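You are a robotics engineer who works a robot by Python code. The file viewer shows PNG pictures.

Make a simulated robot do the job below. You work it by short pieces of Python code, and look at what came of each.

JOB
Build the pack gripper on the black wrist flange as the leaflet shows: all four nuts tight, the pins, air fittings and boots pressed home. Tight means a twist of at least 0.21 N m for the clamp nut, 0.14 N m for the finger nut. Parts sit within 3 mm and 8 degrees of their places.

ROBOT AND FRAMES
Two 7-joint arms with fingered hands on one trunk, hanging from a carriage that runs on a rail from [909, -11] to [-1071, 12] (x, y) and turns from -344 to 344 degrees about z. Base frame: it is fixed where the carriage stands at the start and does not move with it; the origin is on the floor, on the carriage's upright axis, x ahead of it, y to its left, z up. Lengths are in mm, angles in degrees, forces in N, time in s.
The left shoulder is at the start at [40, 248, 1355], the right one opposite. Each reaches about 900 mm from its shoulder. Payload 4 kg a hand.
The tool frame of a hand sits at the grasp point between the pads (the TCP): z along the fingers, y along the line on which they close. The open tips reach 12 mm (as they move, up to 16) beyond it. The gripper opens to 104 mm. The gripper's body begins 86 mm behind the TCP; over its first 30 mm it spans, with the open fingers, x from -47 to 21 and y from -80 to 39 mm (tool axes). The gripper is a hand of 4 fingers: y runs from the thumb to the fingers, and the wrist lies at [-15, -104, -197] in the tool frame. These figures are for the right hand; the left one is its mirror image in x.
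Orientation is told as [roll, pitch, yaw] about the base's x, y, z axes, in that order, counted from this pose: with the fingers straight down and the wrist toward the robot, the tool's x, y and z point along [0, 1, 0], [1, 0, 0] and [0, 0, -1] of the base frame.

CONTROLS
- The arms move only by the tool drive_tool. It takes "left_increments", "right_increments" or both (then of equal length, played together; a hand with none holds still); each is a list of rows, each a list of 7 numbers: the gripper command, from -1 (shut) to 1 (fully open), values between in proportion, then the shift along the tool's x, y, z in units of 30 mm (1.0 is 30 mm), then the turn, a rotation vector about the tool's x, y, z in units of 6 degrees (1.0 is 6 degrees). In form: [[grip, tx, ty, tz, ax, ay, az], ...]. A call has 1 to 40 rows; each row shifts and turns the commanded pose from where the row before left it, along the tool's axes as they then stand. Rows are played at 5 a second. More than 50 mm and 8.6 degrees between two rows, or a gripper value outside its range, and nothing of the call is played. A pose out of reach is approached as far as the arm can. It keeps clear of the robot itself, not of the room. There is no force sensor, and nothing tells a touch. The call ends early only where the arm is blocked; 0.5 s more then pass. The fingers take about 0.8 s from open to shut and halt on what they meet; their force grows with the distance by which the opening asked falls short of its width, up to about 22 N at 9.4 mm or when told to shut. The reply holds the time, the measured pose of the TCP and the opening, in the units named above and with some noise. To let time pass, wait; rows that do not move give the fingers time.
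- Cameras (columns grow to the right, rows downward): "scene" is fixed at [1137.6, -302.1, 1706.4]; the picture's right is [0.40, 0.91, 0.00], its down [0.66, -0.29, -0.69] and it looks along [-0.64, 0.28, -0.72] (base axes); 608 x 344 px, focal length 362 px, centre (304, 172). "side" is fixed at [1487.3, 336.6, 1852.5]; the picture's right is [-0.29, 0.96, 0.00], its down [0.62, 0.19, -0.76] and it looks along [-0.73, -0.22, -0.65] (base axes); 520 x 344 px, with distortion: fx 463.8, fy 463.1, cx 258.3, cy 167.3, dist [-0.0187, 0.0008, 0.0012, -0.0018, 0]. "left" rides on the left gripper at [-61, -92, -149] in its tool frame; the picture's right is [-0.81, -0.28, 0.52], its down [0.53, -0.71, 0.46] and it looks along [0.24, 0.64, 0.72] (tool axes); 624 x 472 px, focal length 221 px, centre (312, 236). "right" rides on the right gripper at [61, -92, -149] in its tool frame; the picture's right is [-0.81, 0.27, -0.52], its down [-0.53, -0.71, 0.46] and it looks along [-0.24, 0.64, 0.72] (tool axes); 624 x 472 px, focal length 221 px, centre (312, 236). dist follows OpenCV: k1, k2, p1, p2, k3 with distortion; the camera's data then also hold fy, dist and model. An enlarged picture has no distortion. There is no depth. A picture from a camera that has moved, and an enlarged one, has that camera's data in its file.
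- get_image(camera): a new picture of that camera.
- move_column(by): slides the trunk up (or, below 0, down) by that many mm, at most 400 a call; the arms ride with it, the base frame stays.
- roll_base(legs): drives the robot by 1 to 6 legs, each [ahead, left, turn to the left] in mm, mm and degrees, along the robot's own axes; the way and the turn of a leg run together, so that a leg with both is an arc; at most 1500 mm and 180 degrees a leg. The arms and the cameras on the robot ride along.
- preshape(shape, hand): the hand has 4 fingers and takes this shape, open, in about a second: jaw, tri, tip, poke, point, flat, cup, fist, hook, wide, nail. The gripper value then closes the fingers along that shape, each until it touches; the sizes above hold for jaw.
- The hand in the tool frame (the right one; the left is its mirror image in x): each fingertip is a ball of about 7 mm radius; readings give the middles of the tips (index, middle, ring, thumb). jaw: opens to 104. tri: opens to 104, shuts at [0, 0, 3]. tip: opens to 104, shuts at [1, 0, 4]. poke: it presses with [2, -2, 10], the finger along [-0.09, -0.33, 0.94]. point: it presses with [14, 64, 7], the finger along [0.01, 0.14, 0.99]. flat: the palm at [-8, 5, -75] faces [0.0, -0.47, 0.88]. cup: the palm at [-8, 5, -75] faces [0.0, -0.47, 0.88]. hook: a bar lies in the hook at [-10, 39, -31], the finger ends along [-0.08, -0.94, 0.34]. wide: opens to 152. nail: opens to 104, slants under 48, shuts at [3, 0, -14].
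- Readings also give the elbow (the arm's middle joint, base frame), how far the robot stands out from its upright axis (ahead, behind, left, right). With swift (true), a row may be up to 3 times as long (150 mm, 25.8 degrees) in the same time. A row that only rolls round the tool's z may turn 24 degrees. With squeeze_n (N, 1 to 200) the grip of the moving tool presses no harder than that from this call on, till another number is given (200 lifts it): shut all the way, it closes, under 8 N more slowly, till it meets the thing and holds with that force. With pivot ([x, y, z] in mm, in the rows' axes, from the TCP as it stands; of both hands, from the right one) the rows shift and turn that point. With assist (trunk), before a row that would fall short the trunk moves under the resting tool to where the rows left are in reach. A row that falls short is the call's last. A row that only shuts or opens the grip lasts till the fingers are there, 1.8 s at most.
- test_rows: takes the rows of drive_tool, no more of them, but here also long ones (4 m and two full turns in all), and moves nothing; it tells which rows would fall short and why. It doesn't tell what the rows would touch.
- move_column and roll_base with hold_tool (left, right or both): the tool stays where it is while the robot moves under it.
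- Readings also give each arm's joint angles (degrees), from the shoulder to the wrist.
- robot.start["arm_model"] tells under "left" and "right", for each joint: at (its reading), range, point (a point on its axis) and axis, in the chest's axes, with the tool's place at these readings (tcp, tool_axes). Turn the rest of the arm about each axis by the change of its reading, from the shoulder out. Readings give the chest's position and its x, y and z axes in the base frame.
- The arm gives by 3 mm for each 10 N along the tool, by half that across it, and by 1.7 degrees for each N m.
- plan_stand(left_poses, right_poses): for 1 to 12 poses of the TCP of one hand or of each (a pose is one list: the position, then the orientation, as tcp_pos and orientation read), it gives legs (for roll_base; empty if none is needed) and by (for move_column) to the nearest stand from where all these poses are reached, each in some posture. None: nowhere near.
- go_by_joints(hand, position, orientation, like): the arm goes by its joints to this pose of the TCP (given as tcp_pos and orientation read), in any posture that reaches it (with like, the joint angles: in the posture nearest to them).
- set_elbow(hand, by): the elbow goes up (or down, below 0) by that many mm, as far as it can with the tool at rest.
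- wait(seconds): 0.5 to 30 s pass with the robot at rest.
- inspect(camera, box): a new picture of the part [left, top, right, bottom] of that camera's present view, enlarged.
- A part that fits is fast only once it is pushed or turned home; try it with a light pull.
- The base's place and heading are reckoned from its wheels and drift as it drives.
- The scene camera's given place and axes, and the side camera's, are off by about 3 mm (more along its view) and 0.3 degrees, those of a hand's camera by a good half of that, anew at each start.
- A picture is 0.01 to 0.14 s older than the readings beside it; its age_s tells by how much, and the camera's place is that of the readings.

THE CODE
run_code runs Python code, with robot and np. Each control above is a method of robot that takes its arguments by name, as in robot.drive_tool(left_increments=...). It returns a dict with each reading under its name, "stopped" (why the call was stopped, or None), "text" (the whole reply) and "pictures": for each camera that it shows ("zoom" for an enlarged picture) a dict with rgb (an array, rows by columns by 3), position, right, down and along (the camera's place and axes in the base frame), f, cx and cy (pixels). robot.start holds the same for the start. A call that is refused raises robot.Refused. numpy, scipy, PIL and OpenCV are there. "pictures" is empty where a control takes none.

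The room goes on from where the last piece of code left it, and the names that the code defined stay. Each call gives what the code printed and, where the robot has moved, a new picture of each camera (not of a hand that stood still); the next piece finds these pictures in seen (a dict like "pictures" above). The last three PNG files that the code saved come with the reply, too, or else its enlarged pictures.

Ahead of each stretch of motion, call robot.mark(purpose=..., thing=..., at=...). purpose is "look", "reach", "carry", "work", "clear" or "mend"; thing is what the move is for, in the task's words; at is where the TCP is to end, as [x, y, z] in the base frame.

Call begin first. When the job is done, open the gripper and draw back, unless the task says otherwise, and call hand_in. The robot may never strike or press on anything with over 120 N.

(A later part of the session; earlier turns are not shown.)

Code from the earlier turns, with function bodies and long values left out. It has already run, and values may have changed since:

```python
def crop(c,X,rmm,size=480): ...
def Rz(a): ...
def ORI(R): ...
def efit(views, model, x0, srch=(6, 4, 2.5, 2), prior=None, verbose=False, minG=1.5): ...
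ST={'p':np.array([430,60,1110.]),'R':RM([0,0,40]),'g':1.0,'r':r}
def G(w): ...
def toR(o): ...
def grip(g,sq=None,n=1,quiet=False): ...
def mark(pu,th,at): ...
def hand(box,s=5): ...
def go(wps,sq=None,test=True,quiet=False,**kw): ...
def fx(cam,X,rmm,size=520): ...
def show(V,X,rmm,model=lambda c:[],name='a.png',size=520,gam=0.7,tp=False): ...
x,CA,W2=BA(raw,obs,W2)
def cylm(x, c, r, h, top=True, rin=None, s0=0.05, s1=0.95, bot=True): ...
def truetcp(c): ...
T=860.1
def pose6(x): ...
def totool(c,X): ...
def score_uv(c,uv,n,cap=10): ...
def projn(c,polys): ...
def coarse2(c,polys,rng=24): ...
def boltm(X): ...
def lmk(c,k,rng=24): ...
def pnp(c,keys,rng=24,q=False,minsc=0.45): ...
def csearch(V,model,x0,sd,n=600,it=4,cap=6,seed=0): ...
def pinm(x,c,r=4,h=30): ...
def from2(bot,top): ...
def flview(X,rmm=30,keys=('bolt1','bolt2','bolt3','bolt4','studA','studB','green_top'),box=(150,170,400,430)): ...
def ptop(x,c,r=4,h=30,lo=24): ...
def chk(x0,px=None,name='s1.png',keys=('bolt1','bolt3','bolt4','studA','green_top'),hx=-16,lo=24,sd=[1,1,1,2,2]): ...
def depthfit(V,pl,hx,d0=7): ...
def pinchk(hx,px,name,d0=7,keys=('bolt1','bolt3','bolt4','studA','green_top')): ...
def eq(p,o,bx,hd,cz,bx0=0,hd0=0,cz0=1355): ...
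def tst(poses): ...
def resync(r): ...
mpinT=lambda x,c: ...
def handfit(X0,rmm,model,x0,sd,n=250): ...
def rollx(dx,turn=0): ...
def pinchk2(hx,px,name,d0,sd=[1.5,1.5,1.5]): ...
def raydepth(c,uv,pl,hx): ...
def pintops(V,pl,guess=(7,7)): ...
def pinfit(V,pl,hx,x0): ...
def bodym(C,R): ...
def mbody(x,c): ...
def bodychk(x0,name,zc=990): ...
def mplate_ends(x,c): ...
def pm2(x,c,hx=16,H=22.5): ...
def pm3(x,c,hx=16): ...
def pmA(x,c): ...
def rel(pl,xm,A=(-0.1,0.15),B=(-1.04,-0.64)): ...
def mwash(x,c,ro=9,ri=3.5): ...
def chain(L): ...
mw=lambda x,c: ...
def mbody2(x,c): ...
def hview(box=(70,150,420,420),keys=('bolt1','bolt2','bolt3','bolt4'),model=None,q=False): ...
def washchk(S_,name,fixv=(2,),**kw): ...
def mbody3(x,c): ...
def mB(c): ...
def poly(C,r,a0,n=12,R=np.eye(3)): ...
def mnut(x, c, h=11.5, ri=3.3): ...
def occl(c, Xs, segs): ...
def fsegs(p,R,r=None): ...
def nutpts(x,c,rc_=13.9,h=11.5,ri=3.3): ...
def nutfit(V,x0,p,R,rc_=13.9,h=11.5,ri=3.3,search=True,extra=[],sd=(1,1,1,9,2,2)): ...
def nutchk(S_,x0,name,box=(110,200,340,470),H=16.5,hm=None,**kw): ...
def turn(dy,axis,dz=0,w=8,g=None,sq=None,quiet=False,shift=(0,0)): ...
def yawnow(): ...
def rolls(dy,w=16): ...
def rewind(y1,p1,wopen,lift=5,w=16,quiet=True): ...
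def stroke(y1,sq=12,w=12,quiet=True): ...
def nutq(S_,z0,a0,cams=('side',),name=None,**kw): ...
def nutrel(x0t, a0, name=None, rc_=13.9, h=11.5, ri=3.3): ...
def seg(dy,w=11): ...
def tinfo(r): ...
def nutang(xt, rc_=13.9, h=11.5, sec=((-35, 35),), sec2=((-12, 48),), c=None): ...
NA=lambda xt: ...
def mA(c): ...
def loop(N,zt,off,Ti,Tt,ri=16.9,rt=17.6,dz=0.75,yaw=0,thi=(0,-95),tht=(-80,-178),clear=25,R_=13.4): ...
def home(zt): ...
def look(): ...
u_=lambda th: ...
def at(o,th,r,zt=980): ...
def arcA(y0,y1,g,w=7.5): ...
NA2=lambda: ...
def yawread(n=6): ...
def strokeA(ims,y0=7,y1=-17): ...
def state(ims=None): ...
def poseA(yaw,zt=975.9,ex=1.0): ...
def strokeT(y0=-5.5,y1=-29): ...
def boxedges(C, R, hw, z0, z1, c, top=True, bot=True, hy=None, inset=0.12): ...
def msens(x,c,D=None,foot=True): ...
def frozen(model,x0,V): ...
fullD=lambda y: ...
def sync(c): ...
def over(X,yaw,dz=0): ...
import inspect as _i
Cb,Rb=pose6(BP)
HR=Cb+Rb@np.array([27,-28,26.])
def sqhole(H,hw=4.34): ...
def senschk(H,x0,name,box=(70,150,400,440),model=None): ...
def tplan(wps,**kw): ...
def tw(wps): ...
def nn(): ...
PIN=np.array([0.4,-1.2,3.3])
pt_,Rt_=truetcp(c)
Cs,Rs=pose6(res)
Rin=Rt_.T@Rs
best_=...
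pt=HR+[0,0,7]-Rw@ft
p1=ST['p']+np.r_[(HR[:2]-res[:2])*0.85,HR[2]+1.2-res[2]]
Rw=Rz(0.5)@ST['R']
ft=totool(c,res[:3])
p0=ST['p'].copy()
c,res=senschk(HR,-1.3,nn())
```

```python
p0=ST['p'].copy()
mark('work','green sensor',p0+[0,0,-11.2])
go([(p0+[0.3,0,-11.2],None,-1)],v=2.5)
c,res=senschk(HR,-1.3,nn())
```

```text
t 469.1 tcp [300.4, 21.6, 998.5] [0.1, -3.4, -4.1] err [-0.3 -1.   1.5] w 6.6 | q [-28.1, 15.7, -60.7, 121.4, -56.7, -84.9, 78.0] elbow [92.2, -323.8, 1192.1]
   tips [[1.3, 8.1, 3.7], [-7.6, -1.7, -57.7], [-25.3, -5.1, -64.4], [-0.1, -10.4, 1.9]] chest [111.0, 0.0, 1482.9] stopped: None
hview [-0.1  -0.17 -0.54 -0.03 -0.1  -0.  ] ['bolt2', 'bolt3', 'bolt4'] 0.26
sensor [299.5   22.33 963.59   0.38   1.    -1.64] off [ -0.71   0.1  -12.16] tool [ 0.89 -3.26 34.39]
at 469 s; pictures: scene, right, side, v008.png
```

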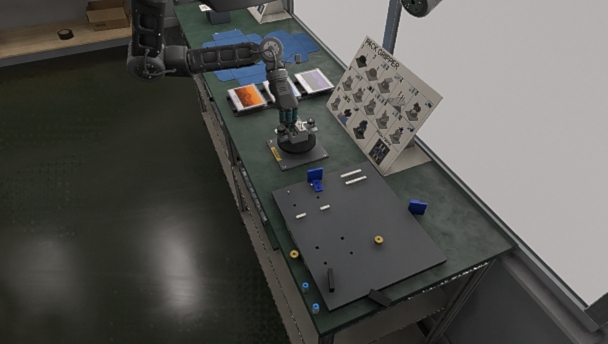

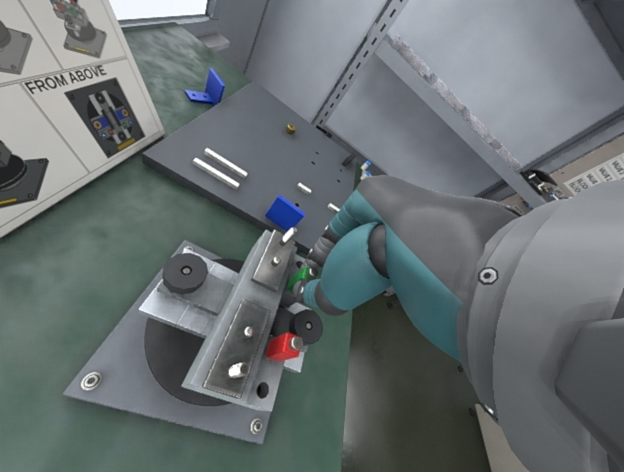

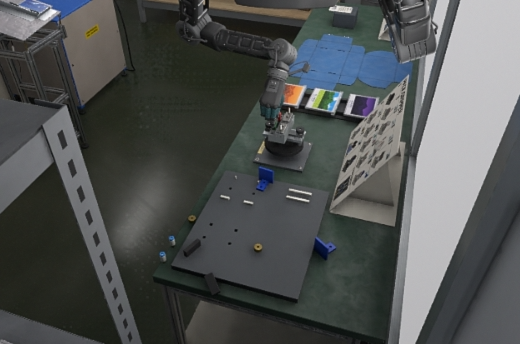

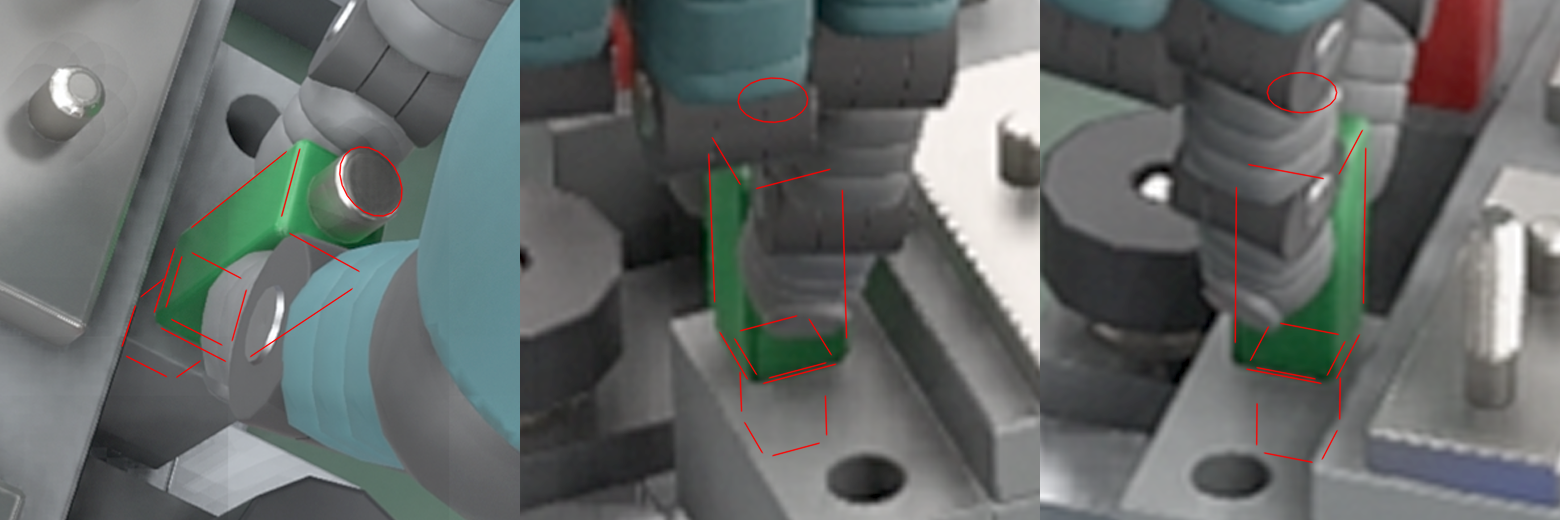

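```python
F1=np.array([761.2,-133.9,T]);F2=np.array([818.3,-133.6,T])
V1=[fx('scene',F1+[0,0,18],26),fx('side',F1+[0,0,18],26)]
V2=[fx('scene',F2+[0,0,18],26),fx('side',F2+[0,0,18],26)]
ims=[crop(v,F+[0,0,18],26,480) for V,F in ((V1,F1),(V2,F2)) for v in V]
print(type(ims[0]))
print(cylm(np.r_[F1,0,0,0],V1[0],7,20)[:1])
show(V1,F1+[0,0,18],26,name=nn(),size=600)
show(V2,F2+[0,0,18],26,name=nn(),size=600)
```

```text
<class 'dict'>
[(array([[ 758.42, -140.33,  861.1 ],
       [ 758.42, -140.33,  879.1 ]]), 14)]
at 469 s; pictures: v009.png, v010.png
```

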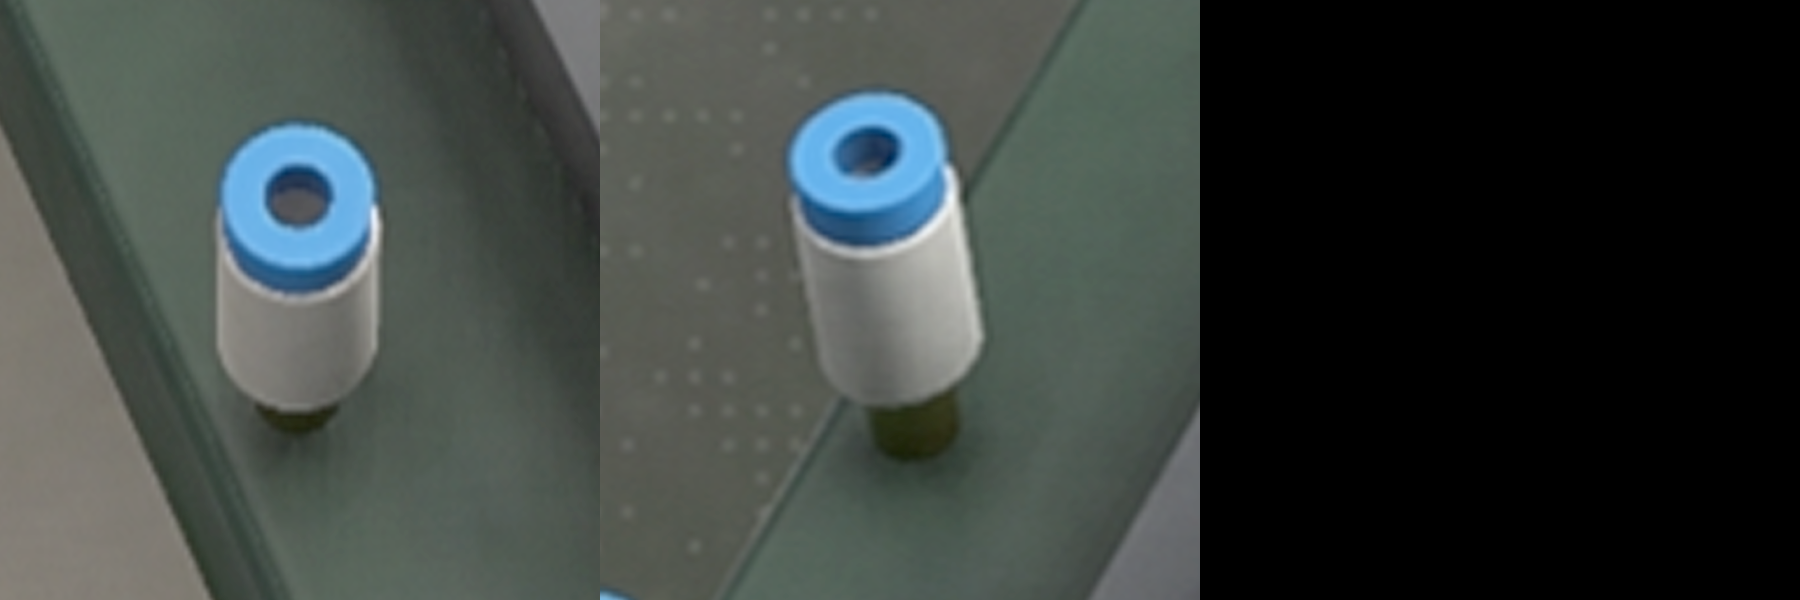

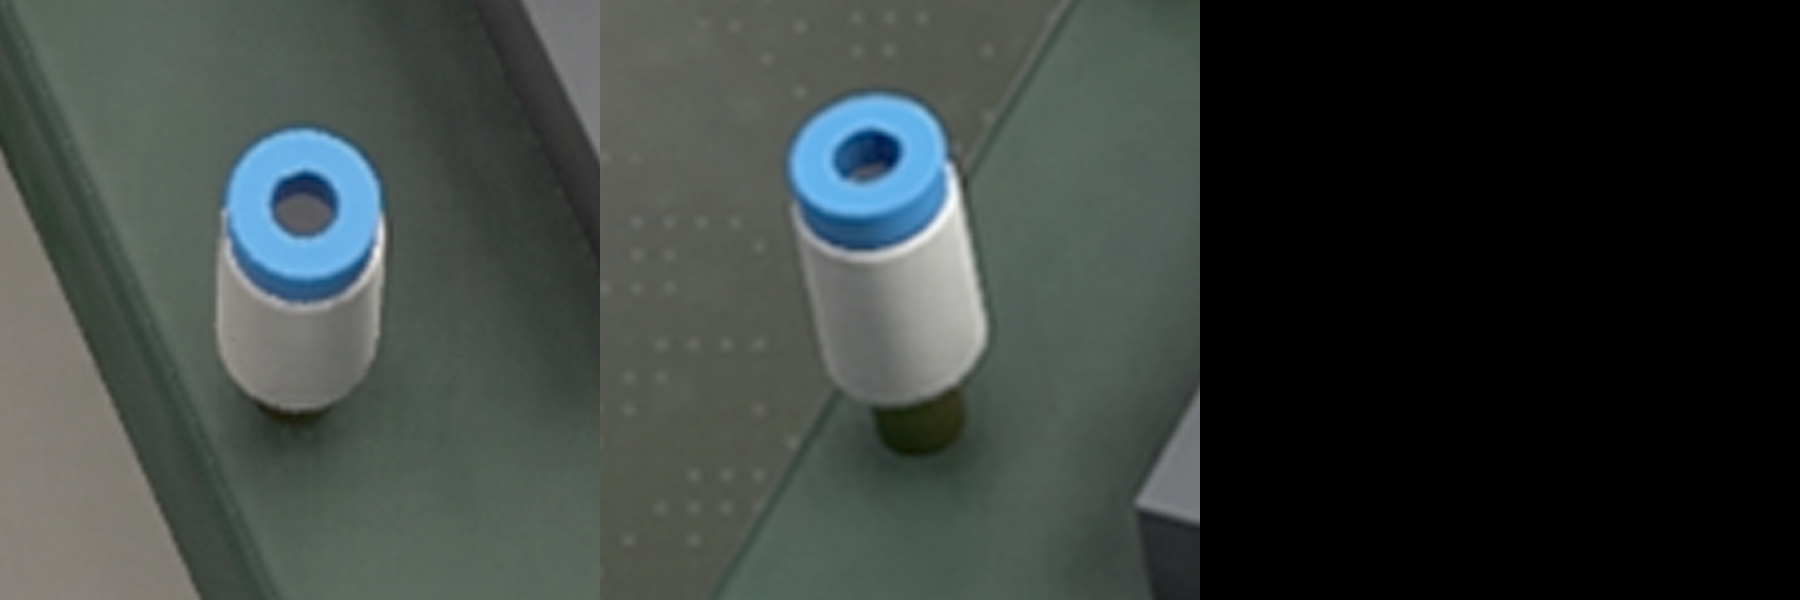

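```python
def camp(c): return np.array(c['position'],float)
def ringp(C,R,r,c,part='all',span=75,n=24):
    v=R.T@(camp(c)-C); a0=np.degrees(np.arctan2(v[1],v[0]))
    if part=='all': a=np.linspace(0,360,n+1)
    elif part=='front': a=a0+np.linspace(-span,span,n//2+1)
    else: a=a0+180+np.linspace(-span,span,n//2+1)
    a=np.radians(a)
    return [(C+(R@np.array([r*np.cos(a),r*np.sin(a),0*a])).T,1)]
def sides(C,R,r,z0,z1,c,k=8):
    v=R.T@(camp(c)-C); a0=np.arctan2(v[1],v[0]); d=np.hypot(v[0],v[1]); da=np.arccos(min(1,r/max(d,1e-6)))
    out=[]
    for s in (-1,1):
        a=a0+s*da; e=np.array([r*np.cos(a),r*np.sin(a),0])
        out.append((np.array([C+R@(e+[0,0,z0]),C+R@(e+[0,0,z1])]),k))
    return out
FD=dict(rs=4.,hs=12.,rb=7.,hb=20.,rc=6.5,hc=4.5,ri=2.7)
def mfit(x,c,D=None,stem=True):
    D=D or FD; C,R=pose6(x); ez=R[:,2]
    H=D['hs']+D['hb']+D['hc']
    m=ringp(C+ez*H,R,D['rc'],c)+ringp(C+ez*H,R,D['ri'],c,n=12)
    m+=sides(C,R,D['rb'],D['hs']+1,D['hs']+D['hb']-1,c)+ringp(C+ez*D['hs'],R,D['rb'],c,'front')
    m+=ringp(C+ez*(D['hs']+D['hb']),R,D['rc'],c,'front',60)
    if stem: m+=ringp(C,R,D['rs'],c,'front',80,12)+sides(C,R,D['rs'],0.5,4,c,3)
    return m
ks=list(FD)
def mfd(x,c): return mfit(np.r_[x[:2],T,0,0,0],c,dict(zip(ks,x[2:])))
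o1=efit(V1,mfd,np.r_[F1[:2],list(FD.values())],prior=[2,2,.3,2,.5,2,.5,1,.5]); print(o1)
o2=efit(V2,mfd,np.r_[F2[:2],list(FD.values())],prior=[2,2,.3,2,.5,2,.5,1,.5]); print(o2)
show(V1,F1+[0,0,18],26,lambda cc:mfd(o1,cc),name=nn(),size=500)
show(V2,F2+[0,0,18],26,lambda cc:mfd(o2,cc),name=nn(),size=500)
```

```text
[ 761.49 -134.24    3.53   12.45    7.03   20.53    6.53    4.58    2.9 ]
[ 818.43 -133.77    3.61   12.53    7.08   20.48    6.53    4.54    2.92]
at 469 s; pictures: v011.png, v012.png
```

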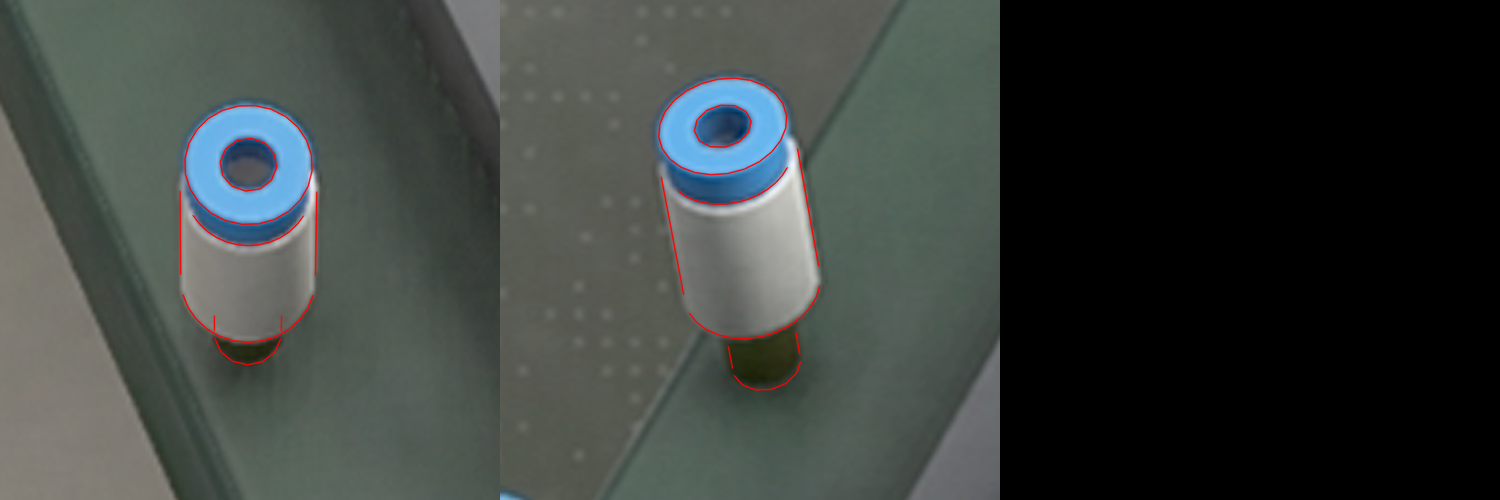

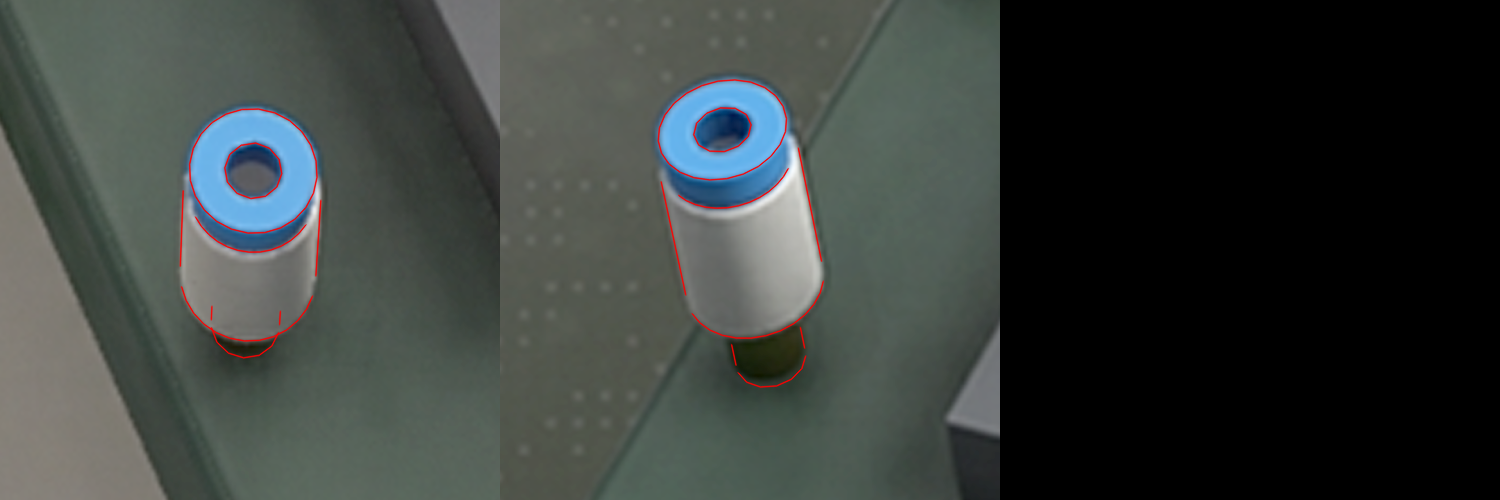

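```python
FD=dict(rs=3.7,hs=12.3,rb=7.03,hb=20.5,rc=6.53,hc=4.55,ri=2.9)
F1=np.r_[o1[:2],T];F2=np.r_[o2[:2],T]
Gf=F1+[0,0,31.5]
p0=ST['p'].copy()
ph=Gf-toR(45)@PIN+[0,0,22]
print(tw([(p0+[0,0,45],-4,0),(np.array([480,-50,1040.]),20,0),(ph+[-10,0,45],44,0),(ph,45,0),(ph-[0,0,22],45,0)]))
mark('clear','green sensor',p0+[0,0,45])
go([(p0+[0,0,1.2],None,G(22))],sq=200,quiet=True)
go([(p0+[0,0,45],-4,G(24))],quiet=True,ease=False)
mark('reach','air fitting',ph)
go([(np.array([480,-50,1040.]),20,G(30)),(ph+[-10,0,45],44,G(30)),(ph,45,G(30))])
c=hand((200,200,400,380))
Vg=[c,fx('scene',Gf,40),fx('side',Gf,40)]
res=efit([c],mfit,np.r_[F1,0,0,0],prior=[2,2,0.1,0.02,0.02,0.01]); print(res,totool(c,Gf),totool(c,res[:3]+[0,0,31.5]))
show(Vg,Gf-[0,0,8],40,lambda cc:mfit(np.r_[F1,0,0,0],cc),name=nn(),size=520)
```

```text
every row is in reach
t 474.6 tcp [763.0, -135.7, 917.8] [0.0, -0.1, 44.7] err [ 0.4 -2.   0.9] w 28.0 | q [28.5, 33.5, -41.4, 61.2, 63.1, -36.8, -27.8] elbow [399.8, -351.8, 1247.7]
   tips [[-0.4, 21.4, 4.5], [-8.7, -2.7, -46.7], [-25.0, -7.2, -56.0], [-0.6, -22.8, 3.0]] chest [109.7, -1.1, 1483.9] stopped: None
[ 761.29 -134.39  860.11   -0.     -0.     -0.  ] [ 2.32 -0.25 26.65] [ 2.35 -0.5  26.64]
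at 475 s; pictures: scene, right, side, v013.png
```

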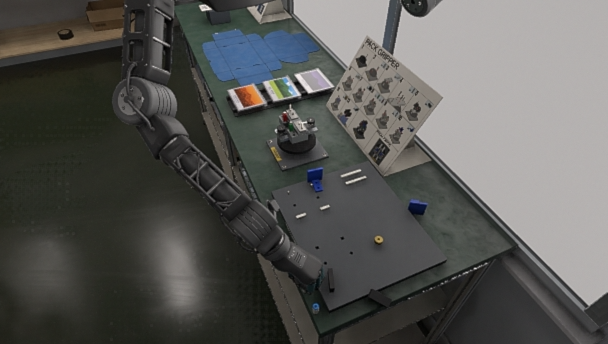

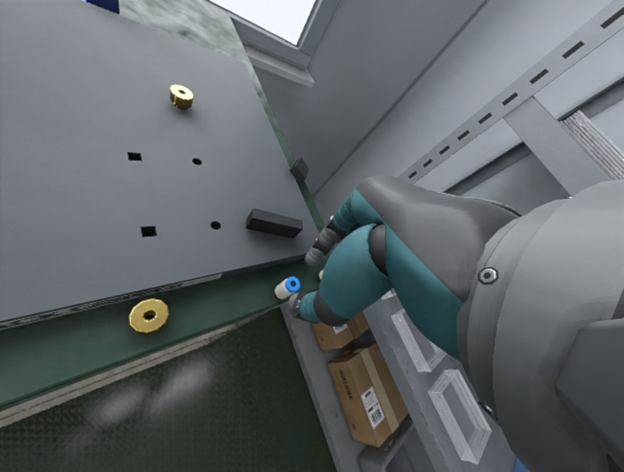

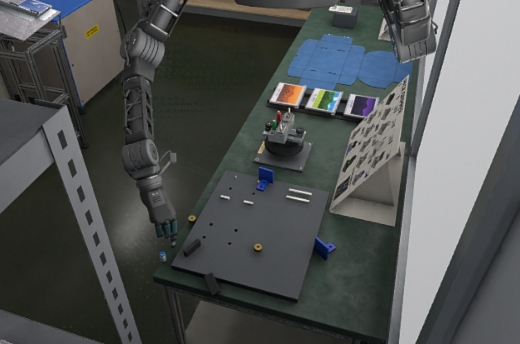

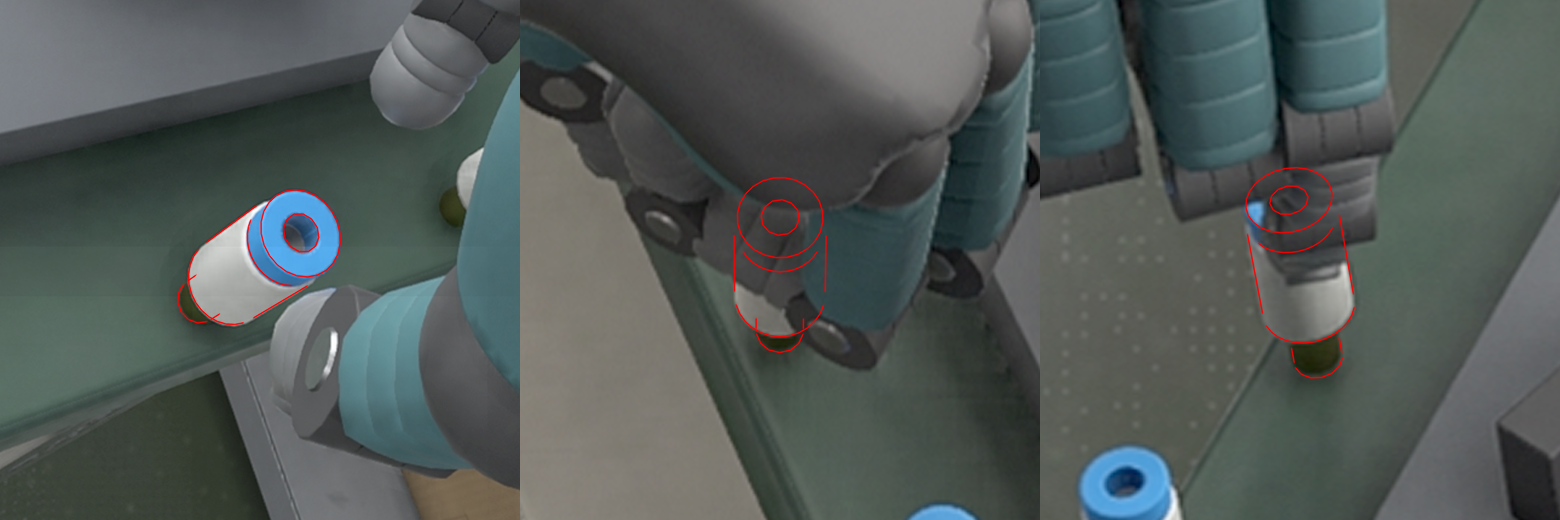

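```python
CA['brb']=hand((110,60,330,350))
cb=CA['brb']
show([cb],np.array([659.5,-120.7,870]),25,name=nn(),size=600)
show([cb],np.array([719.7,97.9,888]),25,name=nn(),size=600)
d=totool(c,Gf)-PIN
p1=ST['p']+ST['R']@(d*[0.85,0.85,1])
go([(p1+[0,0,14],45,G(30)),(p1+[0,0,0.6],45,G(30))])
c=hand((230,230,370,350))
res=efit([c],mfit,np.r_[F1,0,0,0],prior=[2,2,0.1,0.02,0.02,0.01]); print(res,totool(c,Gf),totool(c,res[:3]+[0,0,31.5]))
show([c],Gf,35,lambda cc:mfit(res,cc),name=nn(),size=520)
```

```text
t 475.2 tcp [763.5, -133.8, 896.5] [0.0, -0.1, 44.5] err [ 1.5 -1.9  2.3] w 28.0 | q [28.9, 30.8, -41.5, 56.0, 64.9, -34.5, -32.0] elbow [399.8, -334.5, 1244.0]
   tips [[-0.4, 21.4, 4.5], [-8.7, -2.7, -46.7], [-25.0, -7.2, -56.0], [-0.6, -22.8, 3.0]] chest [109.9, -1.2, 1483.9] stopped: None
[ 762.13 -134.73  860.11   -0.     -0.      0.  ] [ 1.16 -1.06  4.34] [ 0.35 -0.95  4.33]
at 475 s; pictures: scene, right, side, v014.png, v015.png, v016.png
```

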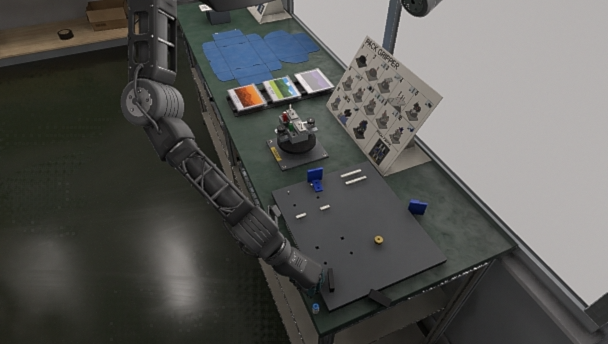

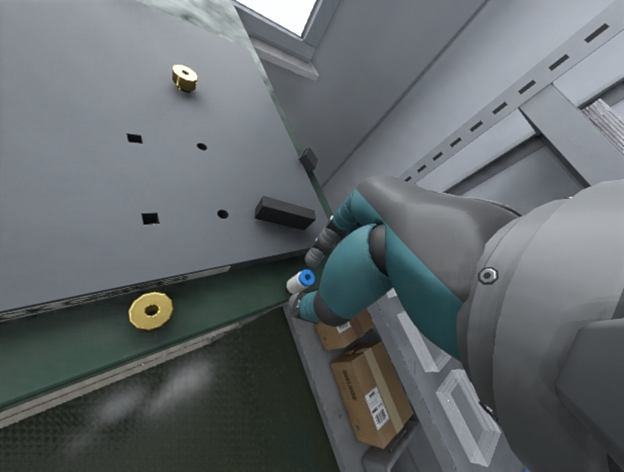

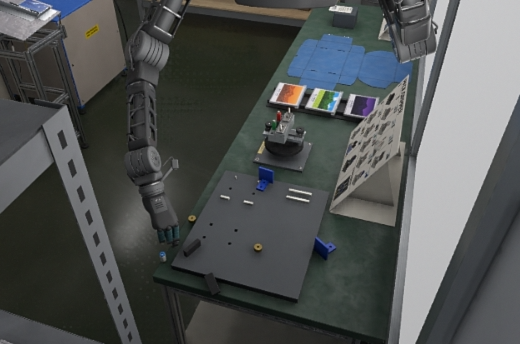

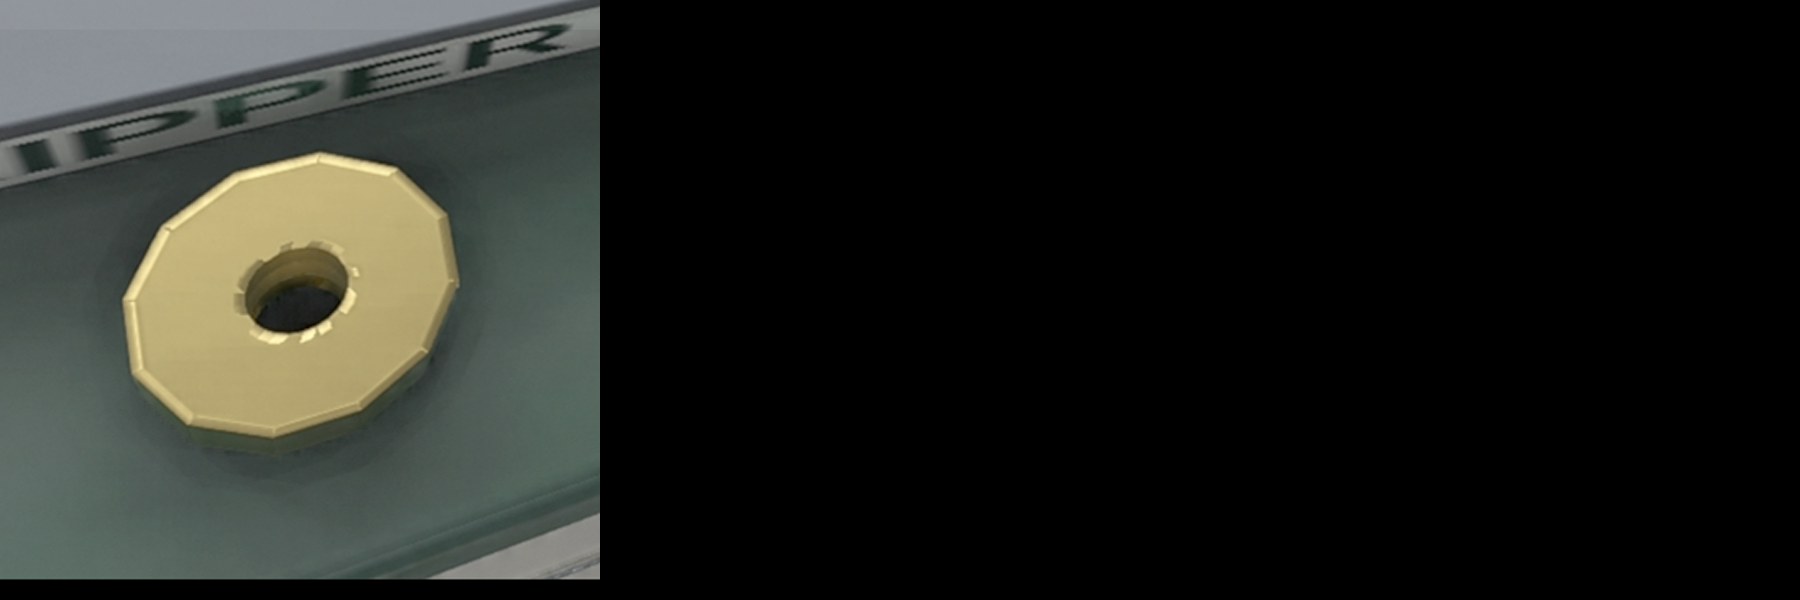

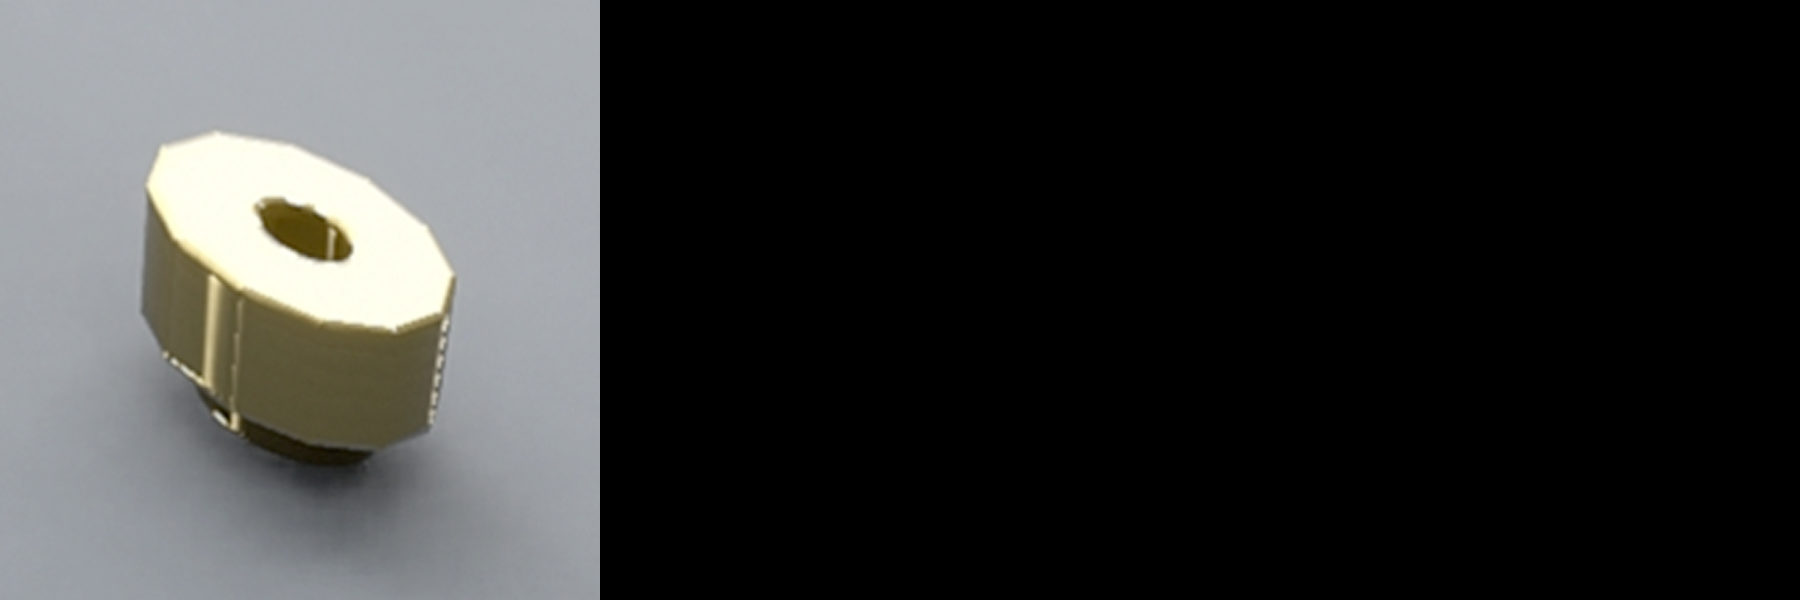

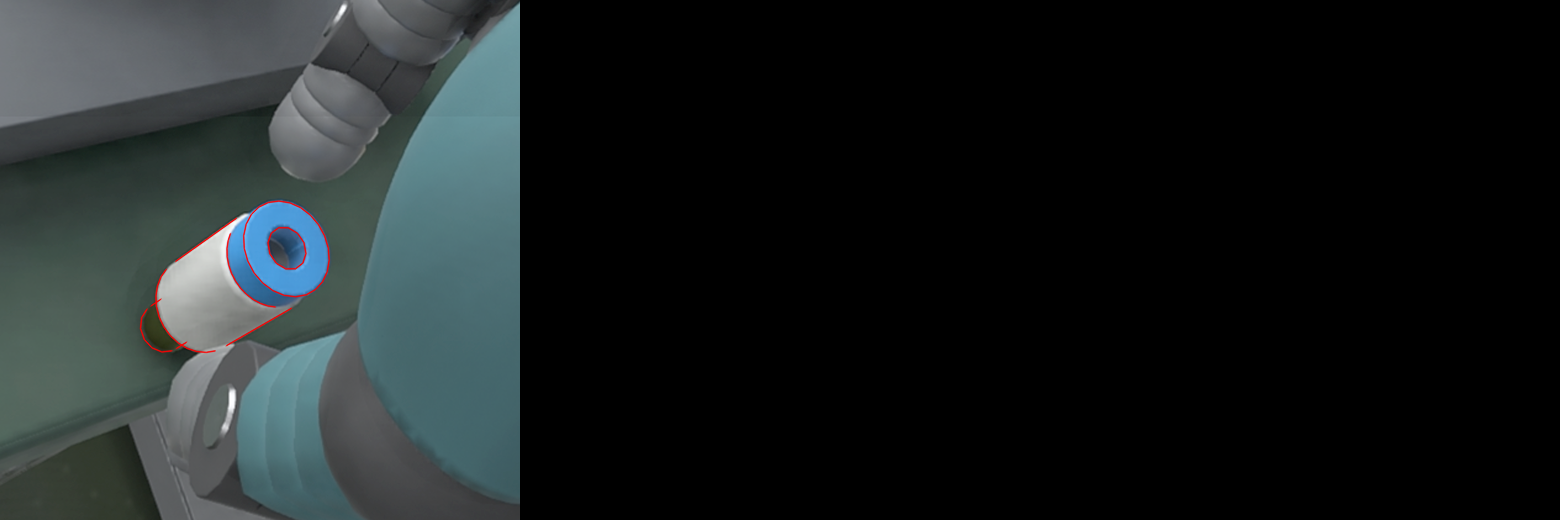

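```python
go([(ST['p'],45,G(20))],sq=7,quiet=True)
grip(-1,7,n=3)
c=hand((230,230,370,350))
Vg=[c,fx('scene',Gf,40),fx('side',Gf,40)]
res=efit([c,Vg[2]],mfit,np.r_[F1,0,0,0],prior=[2,2,0.5,3,3,0.01]); print(res,totool(c,res[:3]))
show(Vg,Gf,35,lambda cc:mfit(res,cc),name=nn(),size=520)
```

```text
t 477.8 tcp [763.6, -135.1, 895.0] [0.0, -0.1, 44.5] err [ 1.6 -3.2  0.8] w 9.6 | q [28.8, 30.8, -41.5, 56.1, 64.8, -34.5, -31.8] elbow [399.8, -334.5, 1244.0]
   tips [[0.2, 11.2, 3.7], [-8.4, -3.5, -54.1], [-25.3, -6.8, -61.4], [0.1, -12.3, 3.3]] chest [109.7, -1.1, 1483.8] stopped: None
[ 761.72 -135.46  860.9    -0.16   -0.31   -0.  ] [ 0.31 -1.14 34.68]
at 478 s; pictures: scene, right, side, v017.png
```

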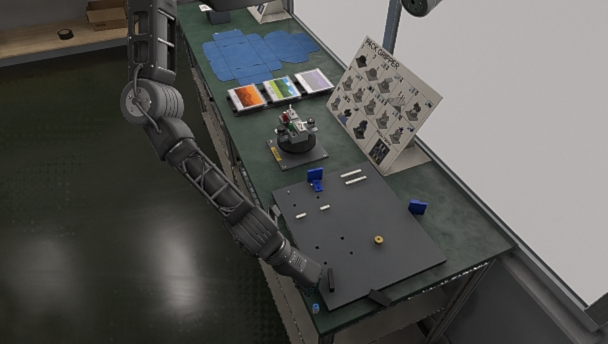

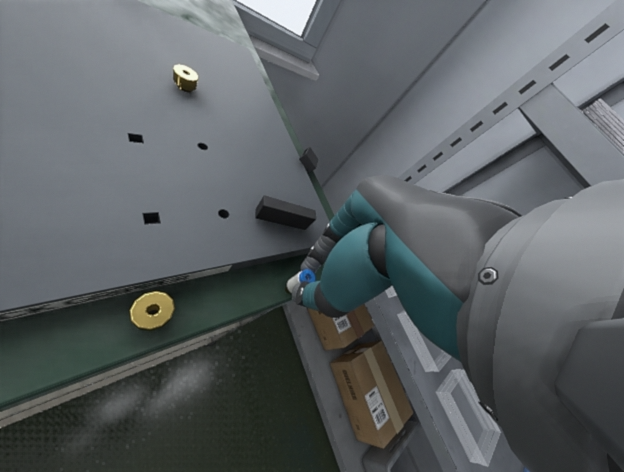

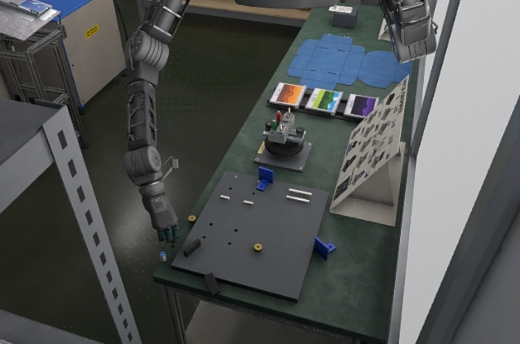

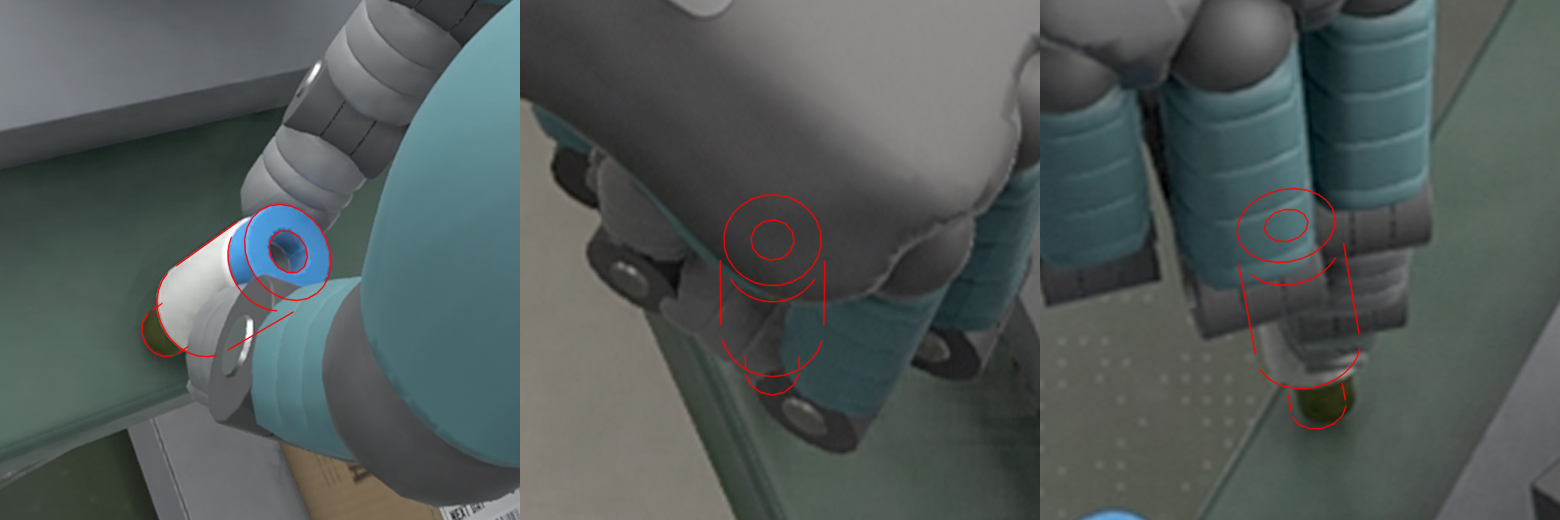

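```python
ft=totool(c,res[:3])
FL=Cb+Rb@np.array([-51,-28,26.]); FR=Cb+Rb@np.array([51,-28,26.])
pt=FL+[0,0,7]-toR(45)@ft
p0=ST['p'].copy()
mark('carry','air fitting',pt)
go([(p0+[0,3,45],45,-1),(np.array([690,-80,1000.]),45,-1),(np.array([300,-35,1045.]),45,-1),(pt+[2,-14,14],45,-1),(pt,45,-1)],sq=10)
def rhole(H,cc,r=4.33): return ringp(H,Rb,r,cc,n=16)
def fitchk(H,name,box=(70,100,400,440),model=None,stem=True,use=(0,1,2)):
    c=hview(box,model=model or mA)
    Vs=[c,fx('scene',H+[0,0,12],36),fx('side',H+[0,0,12],36)]
    pt_,Rt_=truetcp(c)
    x0=np.r_[pt_+Rt_@ft,0,0,0]
    res=efit([Vs[i] for i in use],lambda x,cc:mfit(x,cc,stem=stem),x0,prior=[1,1,1,3,3,0.01])
    print('fitting',res,'off',res[:3]-H,'tool',totool(c,res[:3]))
    show(Vs,H+[0,0,12],28,lambda cc:mfit(res,cc,stem=stem)+rhole(H,cc),name=name,size=520)
    return c,res
c,res=fitchk(FL,nn())
```

```text
t 482.1 tcp [222.9, 21.6, 1019.0] [-0.3, -0.3, 45.0] err [-0.4 -3.   1.6] w 8.5 | q [-34.4, 30.8, -61.6, 133.8, -39.8, -61.3, 38.8] elbow [98.4, -407.8, 1234.8]
   tips [[0.2, 11.2, 3.7], [-7.8, -1.7, -59.5], [-24.7, -4.8, -65.1], [0.1, -11.8, 3.5]] chest [109.7, -1.2, 1483.6] stopped: None
hview [-1.98 -0.23  0.33  0.02 -0.46 -0.02] ['bolt1', 'bolt3', 'bolt4'] 0.24
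fitting [222.43  22.84 981.69   1.    -1.07  -0.  ] off [ 0.21 -1.13  5.95] tool [ 0.01  0.39 37.05]
at 482 s; pictures: scene, right, side, v018.png
```

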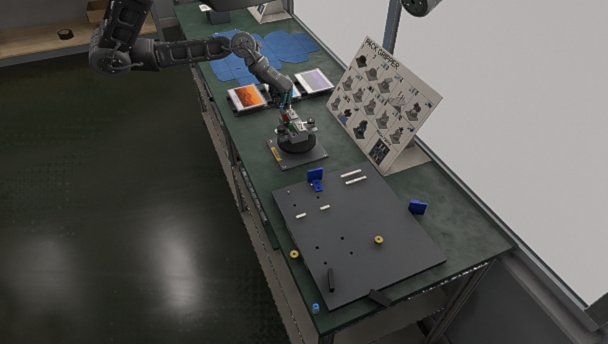

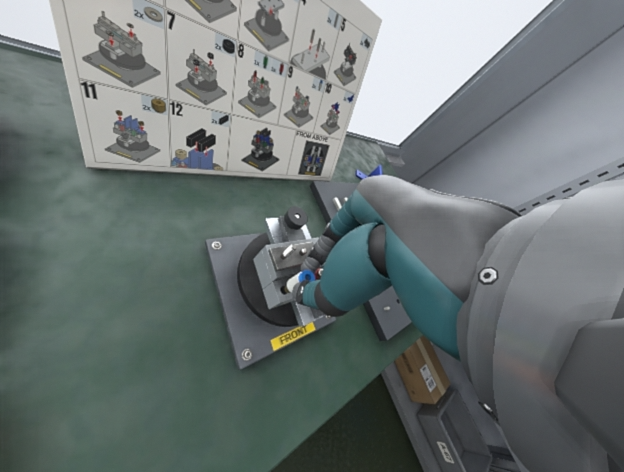

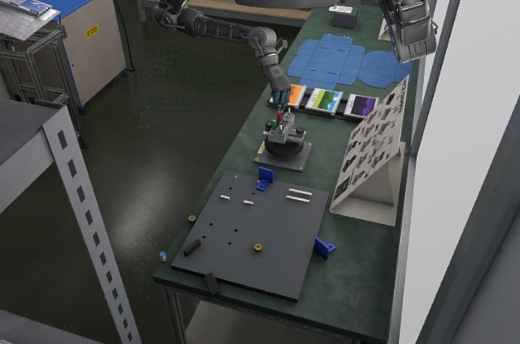

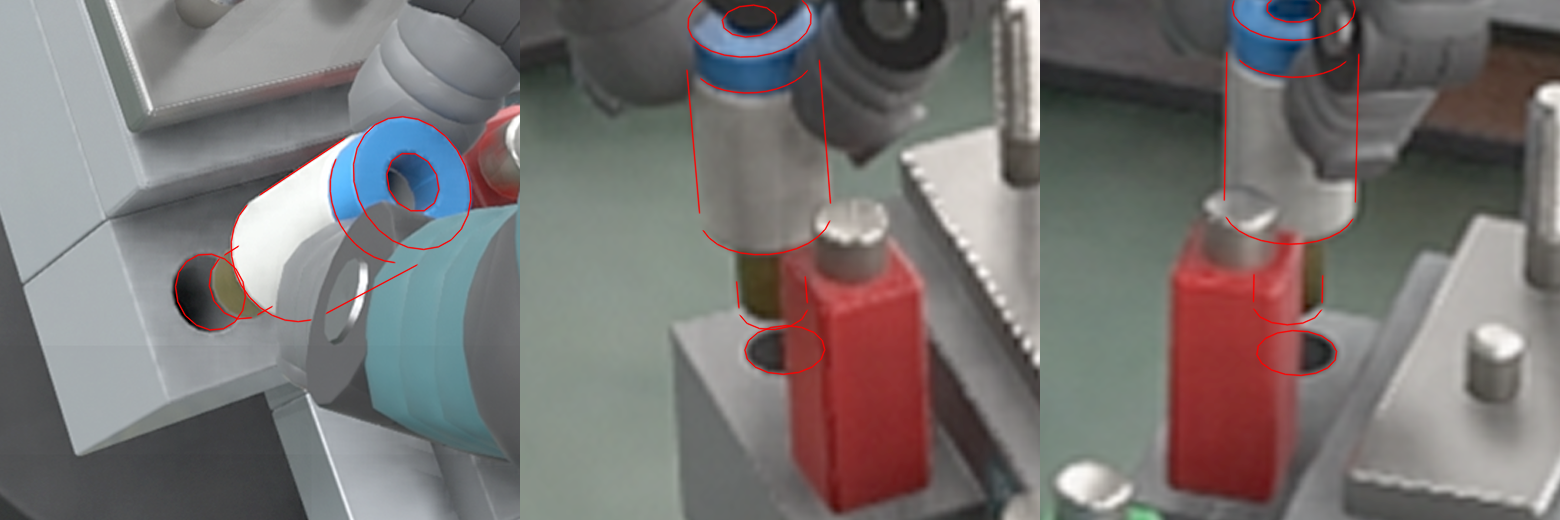

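```python
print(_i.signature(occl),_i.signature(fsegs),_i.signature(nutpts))
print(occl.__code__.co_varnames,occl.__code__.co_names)
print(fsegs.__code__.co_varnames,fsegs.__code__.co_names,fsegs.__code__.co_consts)
print(c.keys())
pt_,Rt_=truetcp(c)
try: print(fsegs(pt_,Rt_))
except Exception as e: print(e)
```

```text
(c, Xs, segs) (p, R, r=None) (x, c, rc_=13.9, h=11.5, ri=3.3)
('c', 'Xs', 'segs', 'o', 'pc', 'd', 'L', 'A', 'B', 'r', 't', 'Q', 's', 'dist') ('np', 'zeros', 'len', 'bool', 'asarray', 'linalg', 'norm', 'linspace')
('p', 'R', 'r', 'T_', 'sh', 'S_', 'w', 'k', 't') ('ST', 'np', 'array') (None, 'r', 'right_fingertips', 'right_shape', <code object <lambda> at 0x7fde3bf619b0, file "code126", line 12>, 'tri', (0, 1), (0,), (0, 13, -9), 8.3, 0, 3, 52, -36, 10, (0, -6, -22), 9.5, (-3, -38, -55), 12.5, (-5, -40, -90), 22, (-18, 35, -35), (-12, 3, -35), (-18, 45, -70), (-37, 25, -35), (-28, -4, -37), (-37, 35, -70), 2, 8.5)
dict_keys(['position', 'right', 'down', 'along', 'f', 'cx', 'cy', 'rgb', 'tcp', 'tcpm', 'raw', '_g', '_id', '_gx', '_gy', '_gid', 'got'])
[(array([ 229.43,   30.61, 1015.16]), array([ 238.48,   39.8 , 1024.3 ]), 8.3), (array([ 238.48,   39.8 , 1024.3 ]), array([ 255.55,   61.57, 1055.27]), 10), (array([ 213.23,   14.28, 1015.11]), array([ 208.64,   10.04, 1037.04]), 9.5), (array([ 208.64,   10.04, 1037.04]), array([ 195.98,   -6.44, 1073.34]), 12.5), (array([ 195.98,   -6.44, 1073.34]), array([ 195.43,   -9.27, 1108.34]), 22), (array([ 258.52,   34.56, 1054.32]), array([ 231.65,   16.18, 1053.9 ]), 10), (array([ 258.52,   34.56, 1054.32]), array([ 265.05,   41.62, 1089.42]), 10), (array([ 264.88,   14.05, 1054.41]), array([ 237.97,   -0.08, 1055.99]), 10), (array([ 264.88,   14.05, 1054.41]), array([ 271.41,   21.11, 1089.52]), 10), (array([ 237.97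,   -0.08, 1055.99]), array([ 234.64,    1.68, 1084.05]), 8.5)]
at 482 s; pictures: none, as the robot has not moved
```

```python
def split(m,step=1.6):
    out=[]
    for pl,k in m:
        pl=np.asarray(pl)
        for a,b in zip(pl[:-1],pl[1:]):
            out.append((a,b,max(1,k)))
    return out
def pieces(m):
    S_=[]
    for a,b,k in split(m):
        for i in range(k):
            S_.append(np.array([a+(b-a)*i/k,a+(b-a)*(i+1)/k]))
    return S_
def boxhit(o,X,B,mg=0.6):
    C,R,h=B
    o_=R.T@(o-C); X_=(X-C)@R; d=X_-o_
    with np.errstate(divide='ignore',invalid='ignore'):
        t1=(-(h+mg)-o_)/d; t2=((h+mg)-o_)/d
    tn=np.minimum(t1,t2).max(1); tf=np.maximum(t1,t2).min(1)
    L=np.linalg.norm(d,axis=1)
    return (tn<tf)&(tn*L<L-1.5)&(tf>0)
def bbox_(x0,x1,y0,y1,z0,z1):
    return (Cb+Rb@np.array([(x0+x1)/2,(y0+y1)/2,(z0+z1)/2]),Rb,np.array([abs(x1-x0),abs(y1-y0),abs(z1-z0)])/2)
OB=[bbox_(-33,-21,-34,-22,26,54),bbox_(21,33,-34,-22,26,54),bbox_(-31,-23,-32,-24,54,60),bbox_(23,31,-32,-24,54,60),
    bbox_(-59.3,59.3,-16.3,16.3,0,35.3),bbox_(-59.3,-8.7,-10.3,10.3,35,41.3),bbox_(8.7,59.3,-10.3,10.3,35,41.3),bbox_(-59.3,-18.7,-37.3,-17,0,25.3),bbox_(18.7,59.3,-37.3,-17,0,25.3)]
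def masked(model,x0,V,segs=None,boxes=(),extra=None):
    M={}
    for v in V:
        S_=pieces(model(x0,v)); mid=np.array([s.mean(0) for s in S_])
        o=np.zeros(len(mid),bool)
        if segs: o|=occl(v,mid,segs)
        for B in boxes: o|=boxhit(camp(v),mid,B)
        if extra: o|=extra(v,mid)
        M[tuple(np.round(camp(v),1))]=~o
    def mm_(x,cc):
        k=min(M,key=lambda q:np.linalg.norm(np.array(q)-camp(cc)))
        return [(s,1) for s,ok in zip(pieces(model(x,cc)),M[k]) if ok]
    return mm_
def fitchk(H,name,box=(70,100,400,440),model=None,stem=True,c=None,pri=(1,1,1,3,3,0.01)):
    if c is None: c=hview(box,model=model or mA)
    Vs=[c,fx('scene',H+[0,0,12],36),fx('side',H+[0,0,12],36)]
    pt_,Rt_=truetcp(c)
    x0=np.r_[pt_+Rt_@ft,0,0,0]
    md=masked(lambda x,cc:mfit(x,cc,stem=stem),x0,Vs,fsegs(pt_,Rt_),OB)
    res=efit(Vs,md,x0,prior=list(pri))
    r2=efit(Vs[1:],md,res,prior=list(pri))
    print('fitting',res,'off',res[:3]-H,'tool',totool(c,res[:3]),'| fixed only',r2[:3]-H,r2[3:5])
    show(Vs,H+[0,0,12],28,lambda cc:md(res,cc)+rhole(H,cc),name=name,size=520)
    return c,res
c,res=fitchk(FL,nn())
```

```text
hview [-1.95 -0.21  0.3   0.01 -0.46 -0.02] ['bolt1', 'bolt3', 'bolt4'] 0.26
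fitting [222.53  22.93 981.63   1.16  -1.19  -0.  ] off [ 0.3  -1.05  5.89] tool [ 0.01  0.49 37.08] | fixed only [ 0.28 -0.97  6.78] [1.07 0.92]
at 482 s; pictures: v019.png
```

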